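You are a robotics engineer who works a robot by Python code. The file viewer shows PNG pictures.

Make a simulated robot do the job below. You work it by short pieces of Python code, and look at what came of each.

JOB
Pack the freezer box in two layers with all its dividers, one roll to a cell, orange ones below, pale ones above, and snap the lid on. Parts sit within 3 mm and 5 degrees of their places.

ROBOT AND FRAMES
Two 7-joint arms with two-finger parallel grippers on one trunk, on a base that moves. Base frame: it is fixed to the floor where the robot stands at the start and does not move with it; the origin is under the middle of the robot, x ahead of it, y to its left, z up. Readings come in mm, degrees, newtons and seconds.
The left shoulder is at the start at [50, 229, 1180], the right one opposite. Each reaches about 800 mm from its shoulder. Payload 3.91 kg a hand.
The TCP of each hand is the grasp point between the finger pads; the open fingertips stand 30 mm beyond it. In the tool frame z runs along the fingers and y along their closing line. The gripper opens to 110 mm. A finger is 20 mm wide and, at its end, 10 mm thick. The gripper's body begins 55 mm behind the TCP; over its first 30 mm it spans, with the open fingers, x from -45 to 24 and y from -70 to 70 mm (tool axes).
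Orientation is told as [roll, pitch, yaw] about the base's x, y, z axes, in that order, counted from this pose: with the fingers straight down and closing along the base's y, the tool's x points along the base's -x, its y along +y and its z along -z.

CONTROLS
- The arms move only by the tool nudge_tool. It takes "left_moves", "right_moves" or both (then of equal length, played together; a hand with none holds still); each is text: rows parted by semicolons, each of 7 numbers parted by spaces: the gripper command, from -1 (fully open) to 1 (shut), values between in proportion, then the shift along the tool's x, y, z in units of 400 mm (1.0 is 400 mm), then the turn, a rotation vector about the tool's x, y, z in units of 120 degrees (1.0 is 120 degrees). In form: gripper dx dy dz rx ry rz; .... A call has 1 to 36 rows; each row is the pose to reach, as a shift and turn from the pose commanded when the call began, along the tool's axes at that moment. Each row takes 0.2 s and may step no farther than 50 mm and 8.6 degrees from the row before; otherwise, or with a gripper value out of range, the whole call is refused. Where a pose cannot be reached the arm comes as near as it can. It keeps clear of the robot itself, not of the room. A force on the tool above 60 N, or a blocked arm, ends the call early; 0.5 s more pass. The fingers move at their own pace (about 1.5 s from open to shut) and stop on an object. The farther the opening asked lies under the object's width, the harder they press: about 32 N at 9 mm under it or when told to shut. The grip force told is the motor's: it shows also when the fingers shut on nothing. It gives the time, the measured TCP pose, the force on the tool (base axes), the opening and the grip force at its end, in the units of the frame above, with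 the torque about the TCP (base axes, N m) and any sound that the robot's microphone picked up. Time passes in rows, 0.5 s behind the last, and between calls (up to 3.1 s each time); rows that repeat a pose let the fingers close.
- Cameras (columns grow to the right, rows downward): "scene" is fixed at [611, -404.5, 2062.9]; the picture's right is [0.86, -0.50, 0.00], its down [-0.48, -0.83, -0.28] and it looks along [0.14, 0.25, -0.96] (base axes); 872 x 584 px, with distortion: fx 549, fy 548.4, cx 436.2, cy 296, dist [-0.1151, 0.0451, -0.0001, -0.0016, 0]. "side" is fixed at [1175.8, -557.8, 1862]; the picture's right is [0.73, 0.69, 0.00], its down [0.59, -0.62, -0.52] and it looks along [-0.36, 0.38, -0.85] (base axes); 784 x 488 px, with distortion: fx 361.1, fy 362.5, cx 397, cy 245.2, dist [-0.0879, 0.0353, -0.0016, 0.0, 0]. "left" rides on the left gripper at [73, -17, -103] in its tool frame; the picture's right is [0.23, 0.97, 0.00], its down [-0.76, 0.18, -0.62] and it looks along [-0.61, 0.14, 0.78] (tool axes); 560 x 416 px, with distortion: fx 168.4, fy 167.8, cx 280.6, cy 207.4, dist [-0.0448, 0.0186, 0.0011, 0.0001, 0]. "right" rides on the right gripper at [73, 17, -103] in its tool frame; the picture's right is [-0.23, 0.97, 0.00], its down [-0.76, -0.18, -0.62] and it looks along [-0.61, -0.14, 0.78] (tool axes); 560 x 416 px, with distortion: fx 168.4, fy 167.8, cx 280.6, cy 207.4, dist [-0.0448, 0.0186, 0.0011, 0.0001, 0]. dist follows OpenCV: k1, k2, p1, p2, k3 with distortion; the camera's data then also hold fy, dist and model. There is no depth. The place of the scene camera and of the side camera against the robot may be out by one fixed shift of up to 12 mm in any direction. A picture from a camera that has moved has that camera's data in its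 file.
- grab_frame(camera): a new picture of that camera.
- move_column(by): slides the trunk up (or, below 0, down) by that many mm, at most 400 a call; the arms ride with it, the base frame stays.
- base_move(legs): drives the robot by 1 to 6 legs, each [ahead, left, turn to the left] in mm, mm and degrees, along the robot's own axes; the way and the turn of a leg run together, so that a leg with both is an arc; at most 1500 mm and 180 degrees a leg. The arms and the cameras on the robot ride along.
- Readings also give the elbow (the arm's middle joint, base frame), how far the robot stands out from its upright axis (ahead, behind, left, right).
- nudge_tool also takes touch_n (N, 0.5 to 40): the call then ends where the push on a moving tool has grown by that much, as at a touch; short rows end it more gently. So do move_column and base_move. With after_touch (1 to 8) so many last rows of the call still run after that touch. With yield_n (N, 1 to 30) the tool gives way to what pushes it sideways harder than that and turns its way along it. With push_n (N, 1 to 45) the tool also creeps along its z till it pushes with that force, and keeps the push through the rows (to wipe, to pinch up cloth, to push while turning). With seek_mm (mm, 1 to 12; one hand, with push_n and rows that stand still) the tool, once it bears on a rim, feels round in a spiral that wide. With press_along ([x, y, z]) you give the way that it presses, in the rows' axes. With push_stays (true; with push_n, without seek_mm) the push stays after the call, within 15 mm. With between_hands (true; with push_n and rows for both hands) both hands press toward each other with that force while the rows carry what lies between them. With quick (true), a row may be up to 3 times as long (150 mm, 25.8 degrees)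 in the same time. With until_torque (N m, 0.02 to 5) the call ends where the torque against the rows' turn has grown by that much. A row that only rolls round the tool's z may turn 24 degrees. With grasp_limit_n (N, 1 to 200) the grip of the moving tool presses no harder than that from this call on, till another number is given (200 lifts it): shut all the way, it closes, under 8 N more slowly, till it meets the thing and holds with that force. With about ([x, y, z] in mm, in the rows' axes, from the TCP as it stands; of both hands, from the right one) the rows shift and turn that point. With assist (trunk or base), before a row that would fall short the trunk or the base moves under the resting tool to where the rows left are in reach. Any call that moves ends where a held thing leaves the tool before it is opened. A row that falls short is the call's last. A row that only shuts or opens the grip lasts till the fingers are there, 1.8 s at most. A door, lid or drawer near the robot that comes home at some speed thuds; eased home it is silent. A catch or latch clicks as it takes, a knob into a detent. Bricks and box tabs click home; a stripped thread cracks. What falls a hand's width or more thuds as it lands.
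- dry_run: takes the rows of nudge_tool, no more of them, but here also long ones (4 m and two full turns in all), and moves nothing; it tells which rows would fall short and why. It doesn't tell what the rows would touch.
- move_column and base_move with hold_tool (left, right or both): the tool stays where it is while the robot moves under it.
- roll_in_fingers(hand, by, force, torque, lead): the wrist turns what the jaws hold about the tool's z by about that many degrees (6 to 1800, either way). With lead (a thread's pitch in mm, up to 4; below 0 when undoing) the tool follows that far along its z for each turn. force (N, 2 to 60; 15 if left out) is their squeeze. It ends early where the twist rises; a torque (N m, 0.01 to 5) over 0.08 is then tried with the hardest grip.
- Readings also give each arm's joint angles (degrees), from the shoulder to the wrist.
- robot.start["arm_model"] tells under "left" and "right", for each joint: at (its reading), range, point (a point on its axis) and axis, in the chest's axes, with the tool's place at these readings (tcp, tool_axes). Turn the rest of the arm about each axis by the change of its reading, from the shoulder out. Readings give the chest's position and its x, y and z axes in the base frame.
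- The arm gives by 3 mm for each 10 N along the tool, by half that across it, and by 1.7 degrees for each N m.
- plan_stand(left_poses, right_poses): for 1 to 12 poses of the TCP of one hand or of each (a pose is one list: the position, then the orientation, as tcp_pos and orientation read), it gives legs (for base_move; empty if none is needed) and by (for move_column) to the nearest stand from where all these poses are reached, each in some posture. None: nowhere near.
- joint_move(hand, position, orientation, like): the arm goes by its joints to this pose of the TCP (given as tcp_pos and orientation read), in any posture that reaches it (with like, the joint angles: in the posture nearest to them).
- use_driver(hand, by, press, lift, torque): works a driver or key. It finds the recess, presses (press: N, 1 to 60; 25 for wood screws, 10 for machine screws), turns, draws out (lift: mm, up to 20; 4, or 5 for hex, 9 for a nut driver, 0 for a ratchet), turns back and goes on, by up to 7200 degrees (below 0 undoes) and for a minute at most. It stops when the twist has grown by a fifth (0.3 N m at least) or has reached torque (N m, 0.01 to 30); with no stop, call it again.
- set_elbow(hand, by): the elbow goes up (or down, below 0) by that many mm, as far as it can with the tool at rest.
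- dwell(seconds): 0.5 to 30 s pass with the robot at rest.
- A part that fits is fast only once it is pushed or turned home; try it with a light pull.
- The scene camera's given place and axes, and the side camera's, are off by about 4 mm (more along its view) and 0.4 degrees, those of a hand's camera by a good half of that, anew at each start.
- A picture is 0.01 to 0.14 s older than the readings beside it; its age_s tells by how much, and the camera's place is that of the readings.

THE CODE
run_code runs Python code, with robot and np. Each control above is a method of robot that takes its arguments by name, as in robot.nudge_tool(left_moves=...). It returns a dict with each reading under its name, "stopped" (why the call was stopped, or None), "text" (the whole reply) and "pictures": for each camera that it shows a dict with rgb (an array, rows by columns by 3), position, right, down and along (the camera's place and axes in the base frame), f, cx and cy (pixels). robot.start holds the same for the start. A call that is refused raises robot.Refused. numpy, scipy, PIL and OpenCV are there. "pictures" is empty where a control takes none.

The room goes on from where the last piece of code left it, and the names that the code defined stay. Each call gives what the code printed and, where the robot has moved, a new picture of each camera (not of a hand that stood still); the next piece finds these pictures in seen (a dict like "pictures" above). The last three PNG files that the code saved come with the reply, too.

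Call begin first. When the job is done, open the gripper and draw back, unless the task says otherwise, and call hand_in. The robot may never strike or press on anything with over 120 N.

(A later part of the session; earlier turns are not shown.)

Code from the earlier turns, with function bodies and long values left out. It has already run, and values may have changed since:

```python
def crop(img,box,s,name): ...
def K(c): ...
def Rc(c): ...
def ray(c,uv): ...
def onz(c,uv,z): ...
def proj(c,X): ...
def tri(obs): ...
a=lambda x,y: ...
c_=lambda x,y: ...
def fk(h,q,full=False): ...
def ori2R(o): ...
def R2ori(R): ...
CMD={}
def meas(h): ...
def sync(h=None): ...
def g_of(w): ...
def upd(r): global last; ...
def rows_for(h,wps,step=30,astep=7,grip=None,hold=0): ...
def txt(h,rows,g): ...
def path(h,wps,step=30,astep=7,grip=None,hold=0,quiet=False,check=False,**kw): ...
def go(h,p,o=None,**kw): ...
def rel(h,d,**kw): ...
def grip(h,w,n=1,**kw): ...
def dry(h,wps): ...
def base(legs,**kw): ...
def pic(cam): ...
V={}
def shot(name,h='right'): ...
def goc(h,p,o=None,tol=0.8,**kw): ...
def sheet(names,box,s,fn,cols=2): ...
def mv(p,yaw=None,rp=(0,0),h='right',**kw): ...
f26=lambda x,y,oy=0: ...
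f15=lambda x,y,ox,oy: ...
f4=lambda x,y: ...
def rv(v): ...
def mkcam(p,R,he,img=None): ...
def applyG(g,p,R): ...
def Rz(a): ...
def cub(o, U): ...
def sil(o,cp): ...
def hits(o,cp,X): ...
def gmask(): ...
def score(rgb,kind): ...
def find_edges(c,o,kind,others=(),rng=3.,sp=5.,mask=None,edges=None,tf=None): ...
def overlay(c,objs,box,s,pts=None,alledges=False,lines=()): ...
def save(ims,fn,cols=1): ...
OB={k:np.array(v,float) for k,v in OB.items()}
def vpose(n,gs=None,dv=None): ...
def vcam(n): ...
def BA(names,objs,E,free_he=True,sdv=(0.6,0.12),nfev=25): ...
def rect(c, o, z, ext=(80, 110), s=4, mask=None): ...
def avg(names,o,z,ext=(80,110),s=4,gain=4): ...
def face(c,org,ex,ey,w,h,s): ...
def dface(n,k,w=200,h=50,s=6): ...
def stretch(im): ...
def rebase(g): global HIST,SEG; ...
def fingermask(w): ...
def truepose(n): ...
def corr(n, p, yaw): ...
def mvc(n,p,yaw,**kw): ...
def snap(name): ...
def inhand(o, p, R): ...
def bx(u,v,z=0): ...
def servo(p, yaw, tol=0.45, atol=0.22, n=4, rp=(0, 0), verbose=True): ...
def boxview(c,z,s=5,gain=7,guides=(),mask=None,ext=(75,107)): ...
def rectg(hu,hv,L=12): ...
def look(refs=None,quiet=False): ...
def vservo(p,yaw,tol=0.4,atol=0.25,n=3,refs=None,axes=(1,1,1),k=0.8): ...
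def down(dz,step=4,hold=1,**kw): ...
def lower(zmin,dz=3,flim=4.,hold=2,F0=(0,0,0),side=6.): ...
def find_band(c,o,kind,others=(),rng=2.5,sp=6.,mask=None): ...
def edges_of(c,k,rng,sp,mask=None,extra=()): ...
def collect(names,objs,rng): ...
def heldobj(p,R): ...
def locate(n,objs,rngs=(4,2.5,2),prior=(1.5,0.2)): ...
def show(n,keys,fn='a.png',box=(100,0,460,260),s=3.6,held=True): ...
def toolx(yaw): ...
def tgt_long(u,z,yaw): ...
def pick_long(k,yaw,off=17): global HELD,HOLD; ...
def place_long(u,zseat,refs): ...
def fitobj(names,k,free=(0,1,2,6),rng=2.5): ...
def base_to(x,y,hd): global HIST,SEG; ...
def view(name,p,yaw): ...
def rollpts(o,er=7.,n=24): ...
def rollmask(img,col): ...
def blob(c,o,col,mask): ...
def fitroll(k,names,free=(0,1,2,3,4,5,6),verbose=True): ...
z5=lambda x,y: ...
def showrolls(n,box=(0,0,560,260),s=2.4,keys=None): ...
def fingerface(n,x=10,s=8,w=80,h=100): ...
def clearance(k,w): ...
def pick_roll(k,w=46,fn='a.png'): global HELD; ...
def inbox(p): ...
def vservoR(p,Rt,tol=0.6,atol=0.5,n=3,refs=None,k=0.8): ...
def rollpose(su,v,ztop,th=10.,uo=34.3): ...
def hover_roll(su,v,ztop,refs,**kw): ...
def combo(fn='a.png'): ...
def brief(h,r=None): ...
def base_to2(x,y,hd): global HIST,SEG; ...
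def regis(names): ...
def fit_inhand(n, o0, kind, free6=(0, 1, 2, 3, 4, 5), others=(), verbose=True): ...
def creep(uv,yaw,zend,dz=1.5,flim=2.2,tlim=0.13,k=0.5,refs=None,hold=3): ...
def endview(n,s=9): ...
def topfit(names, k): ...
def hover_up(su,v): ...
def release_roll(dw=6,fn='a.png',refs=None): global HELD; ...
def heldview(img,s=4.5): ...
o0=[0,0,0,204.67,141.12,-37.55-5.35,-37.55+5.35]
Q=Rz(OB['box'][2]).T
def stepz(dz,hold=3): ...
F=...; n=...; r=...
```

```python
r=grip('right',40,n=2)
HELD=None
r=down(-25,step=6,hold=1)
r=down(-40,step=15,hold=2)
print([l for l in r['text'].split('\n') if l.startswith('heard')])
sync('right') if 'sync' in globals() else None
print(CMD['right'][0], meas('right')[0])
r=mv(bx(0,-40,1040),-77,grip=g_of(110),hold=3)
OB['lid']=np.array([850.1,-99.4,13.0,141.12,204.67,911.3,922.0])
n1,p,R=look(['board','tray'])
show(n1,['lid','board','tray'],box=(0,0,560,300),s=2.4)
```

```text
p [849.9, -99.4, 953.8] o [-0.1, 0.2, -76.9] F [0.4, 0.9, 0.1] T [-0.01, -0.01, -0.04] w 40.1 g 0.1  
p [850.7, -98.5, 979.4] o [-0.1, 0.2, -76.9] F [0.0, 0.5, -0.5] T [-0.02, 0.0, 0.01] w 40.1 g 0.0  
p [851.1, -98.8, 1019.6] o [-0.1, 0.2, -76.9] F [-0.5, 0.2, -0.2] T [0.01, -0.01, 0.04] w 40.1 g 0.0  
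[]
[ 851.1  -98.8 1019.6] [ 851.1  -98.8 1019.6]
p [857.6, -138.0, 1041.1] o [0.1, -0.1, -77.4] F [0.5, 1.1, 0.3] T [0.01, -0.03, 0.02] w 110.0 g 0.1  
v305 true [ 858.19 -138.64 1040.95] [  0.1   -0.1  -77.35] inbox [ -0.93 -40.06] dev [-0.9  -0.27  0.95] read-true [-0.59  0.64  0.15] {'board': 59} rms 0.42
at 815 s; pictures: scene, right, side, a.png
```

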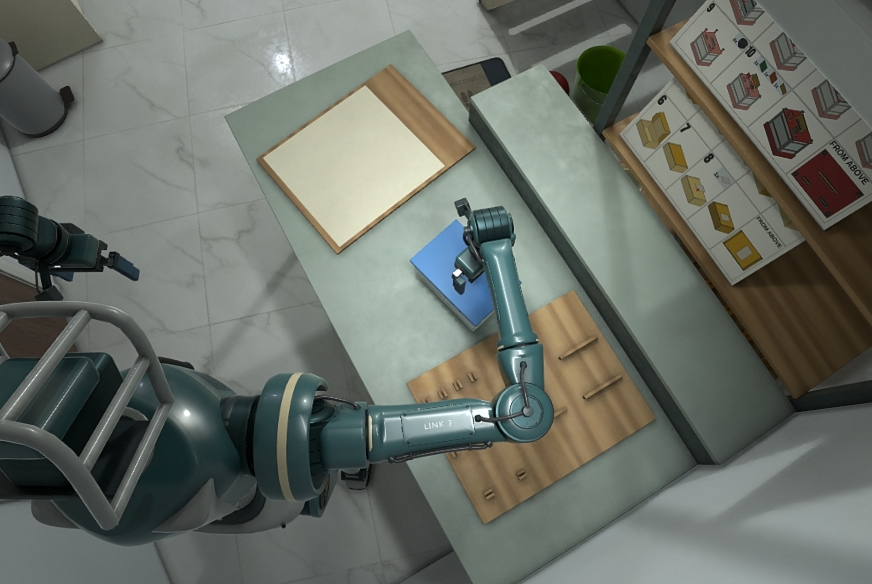

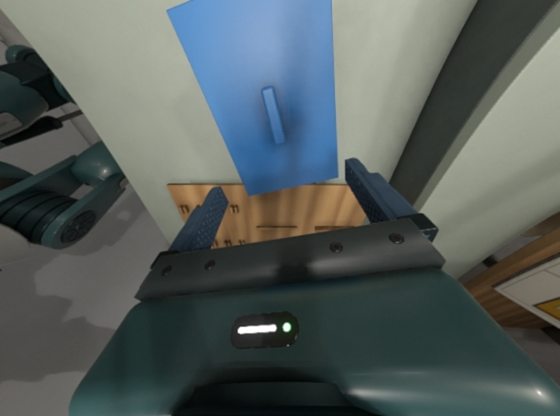

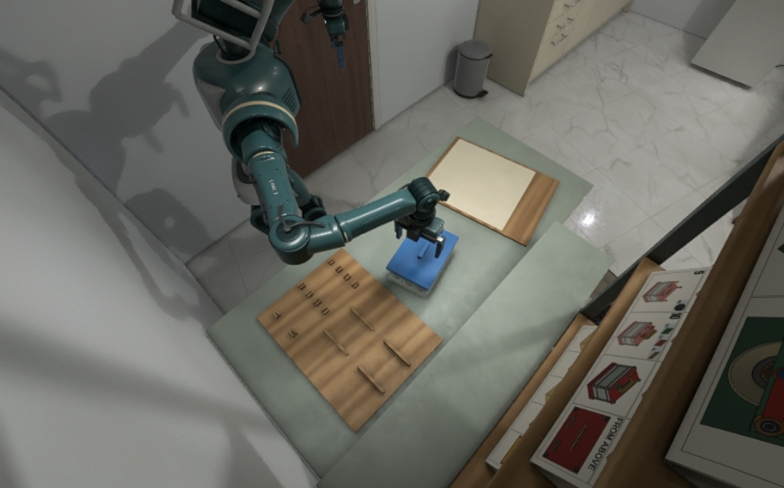

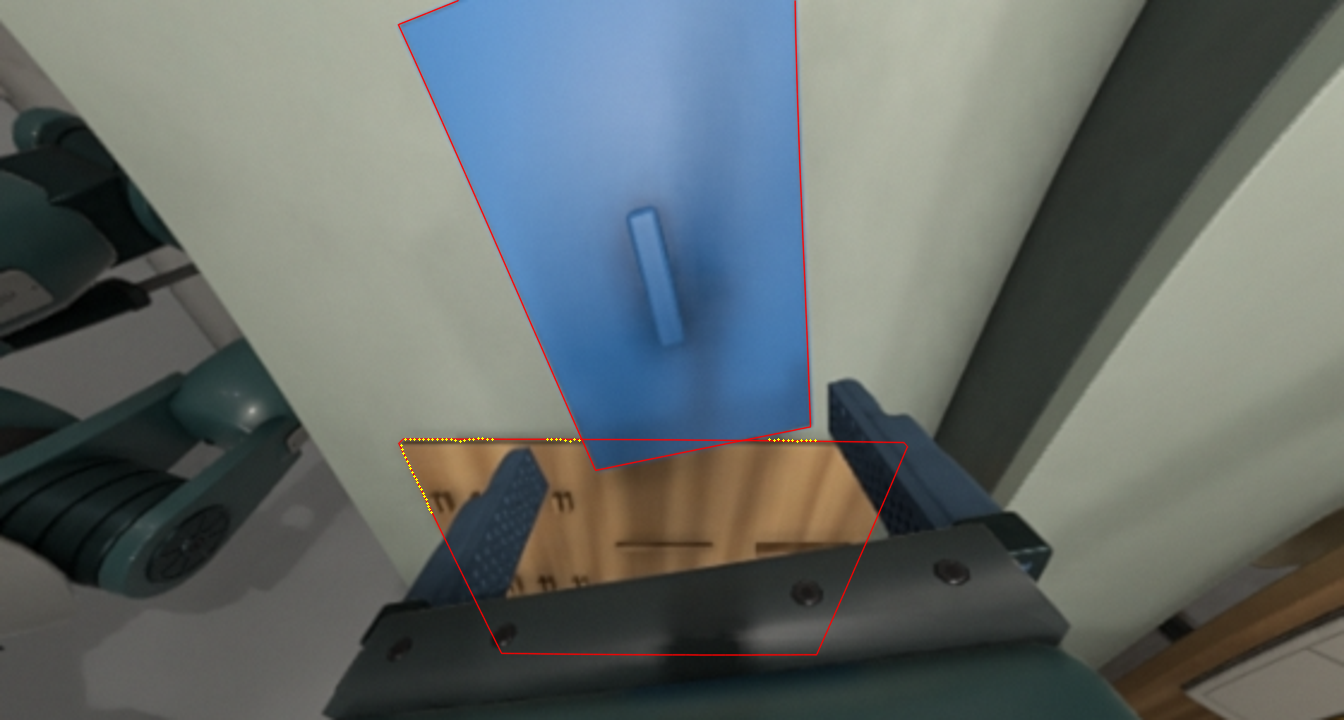

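```python
r=mv(bx(0,190,1040),-77,step=25,hold=1)
r=mv(bx(0,200,975),-77,step=15,hold=3)
n2,p,R=look(['board','tray'])
fitobj([n1,n2],'lid')
show(n2,['lid','tray'],box=(150,80,420,260),s=4.5)
from PIL import Image
Image.fromarray(V[n2]['rgb'][80:260,150:420]).resize((1215,810),Image.BICUBIC).save('b.png')
```

```text
p [806.6, 83.5, 1040.6] o [0.1, -0.2, -77.4] F [0.0, 0.6, 0.1] T [0.0, -0.01, 0.02] w 110.0 g 0.2  
p [804.9, 94.2, 973.5] o [0.1, -0.1, -77.4] F [0.4, 0.1, -0.3] T [-0.03, -0.01, -0.03] w 110.0 g 0.0  
v306 true [804.53  93.91 974.66] [  0.07  -0.07 -77.51] inbox [ -0.95 198.6 ] dev [-0.61 -1.58 -0.34] read-true [ 0.37  0.29 -1.16] {'tray': 139} rms 0.44
lid [850.65 -99.26  13.21 141.12 204.67 912.25 922.95] inbox [0.57 0.01] n 124
at 820 s; pictures: scene, right, side, a.png, b.png
```

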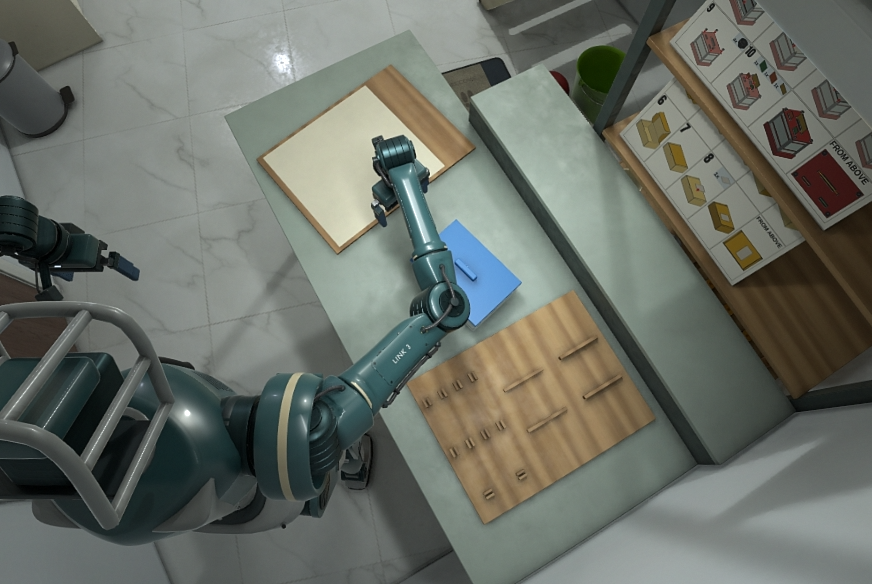

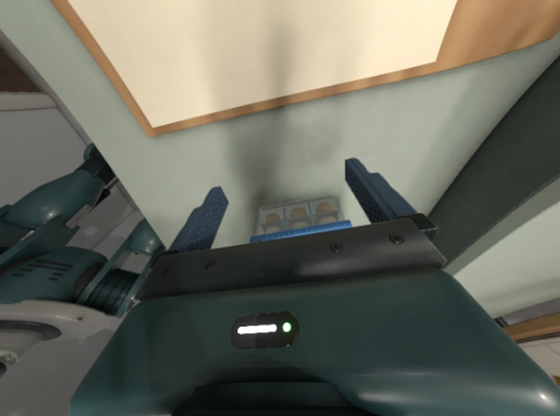

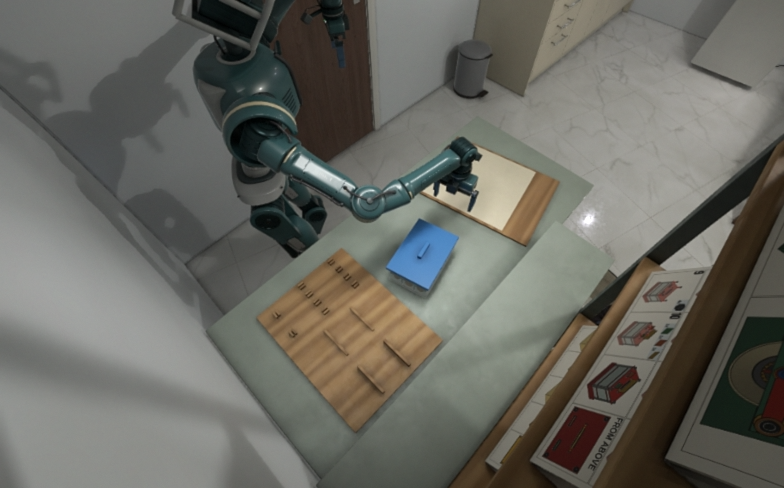

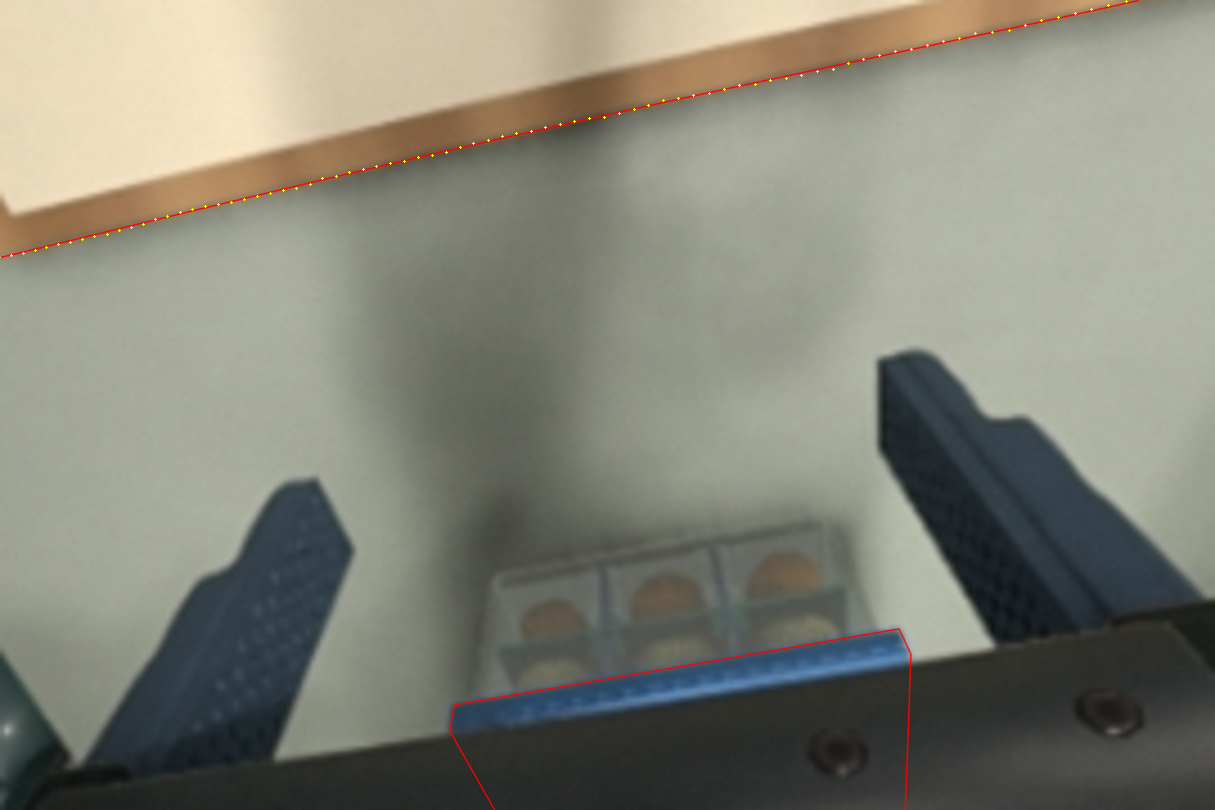

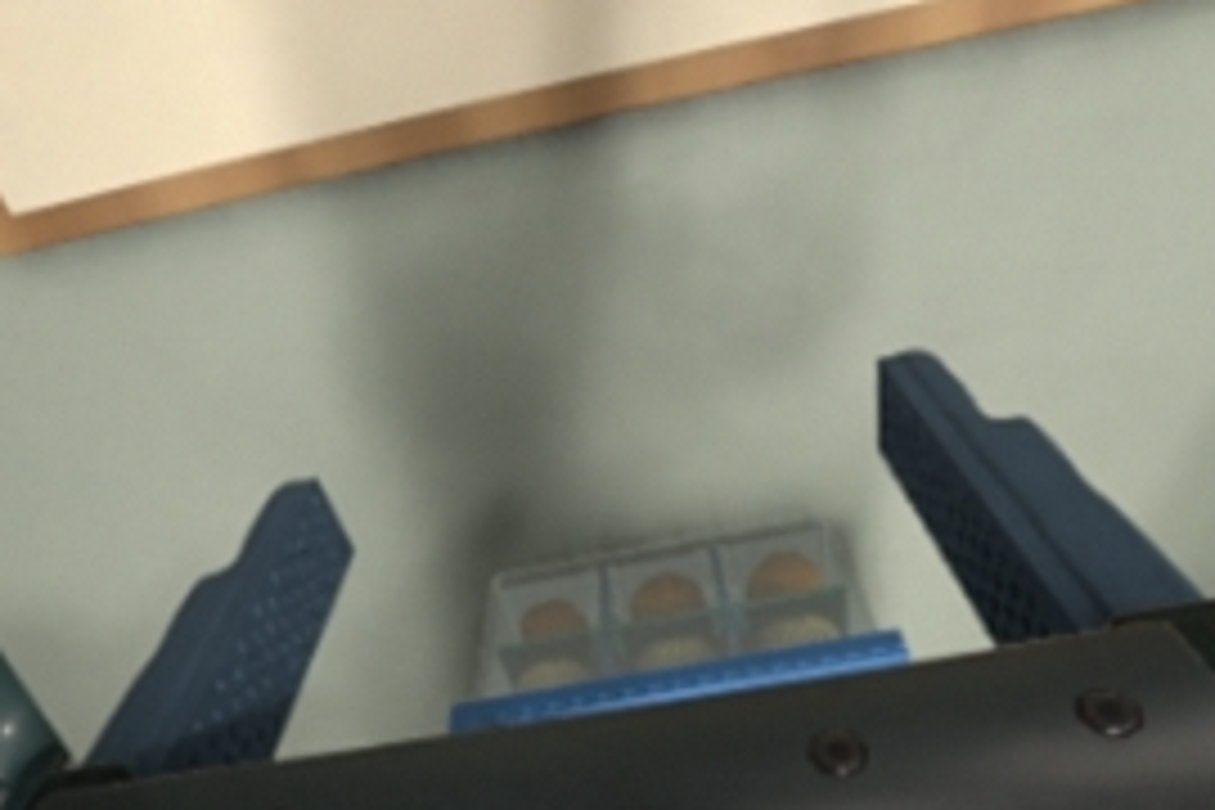

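```python
r=mv(bx(0,200,1100),-77,step=25,hold=1)
r=mv([680,60,1130],-77,step=25,hold=3)
print([l for l in r['text'].split('\n') if l.startswith('heard')], r['stopped'], r['right_width'], r['left_width'])
```

```text
p [804.1, 95.4, 1101.7] o [0.1, -0.2, -77.4] F [0.1, 0.1, 0.1] T [0.02, -0.01, 0.01] w 110.0 g 0.1  
p [680.0, 58.4, 1130.1] o [0.1, -0.1, -77.4] F [0.2, 0.6, -0.2] T [-0.02, -0.01, 0.0] w 110.0 g 0.1  
[] None 110.0 110.1
at 823 s; pictures: scene, right, side
```

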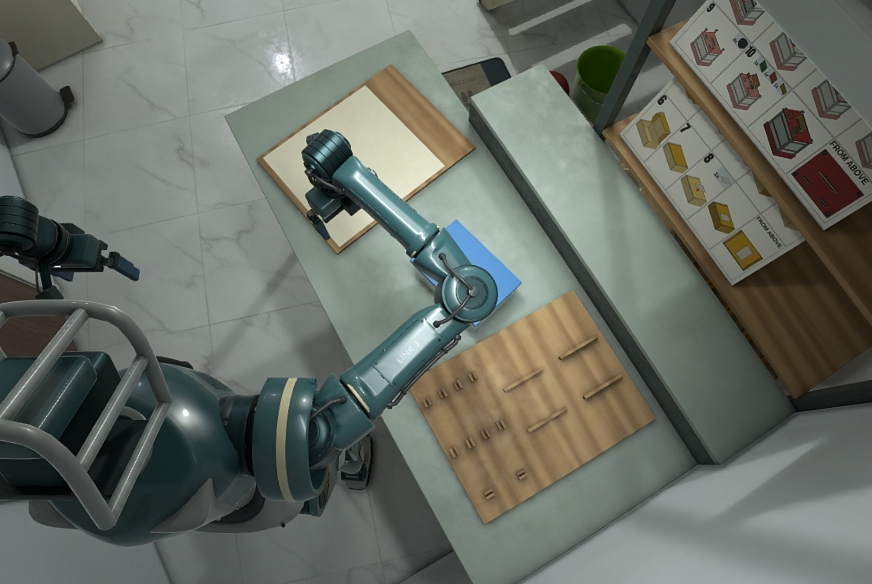

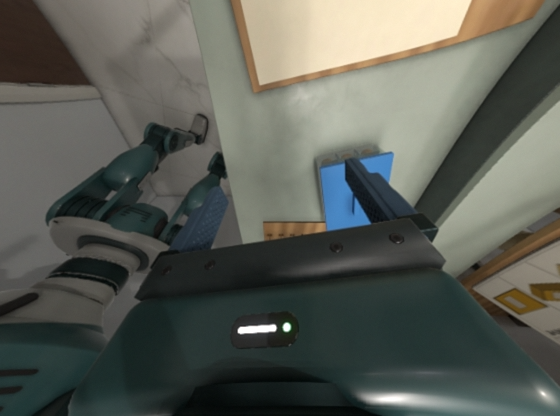

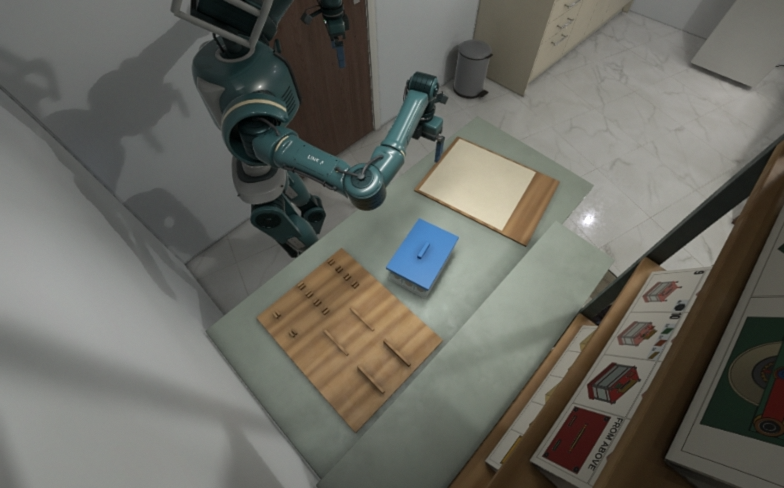

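Request:
hand_in()

```text
Handed in.
```

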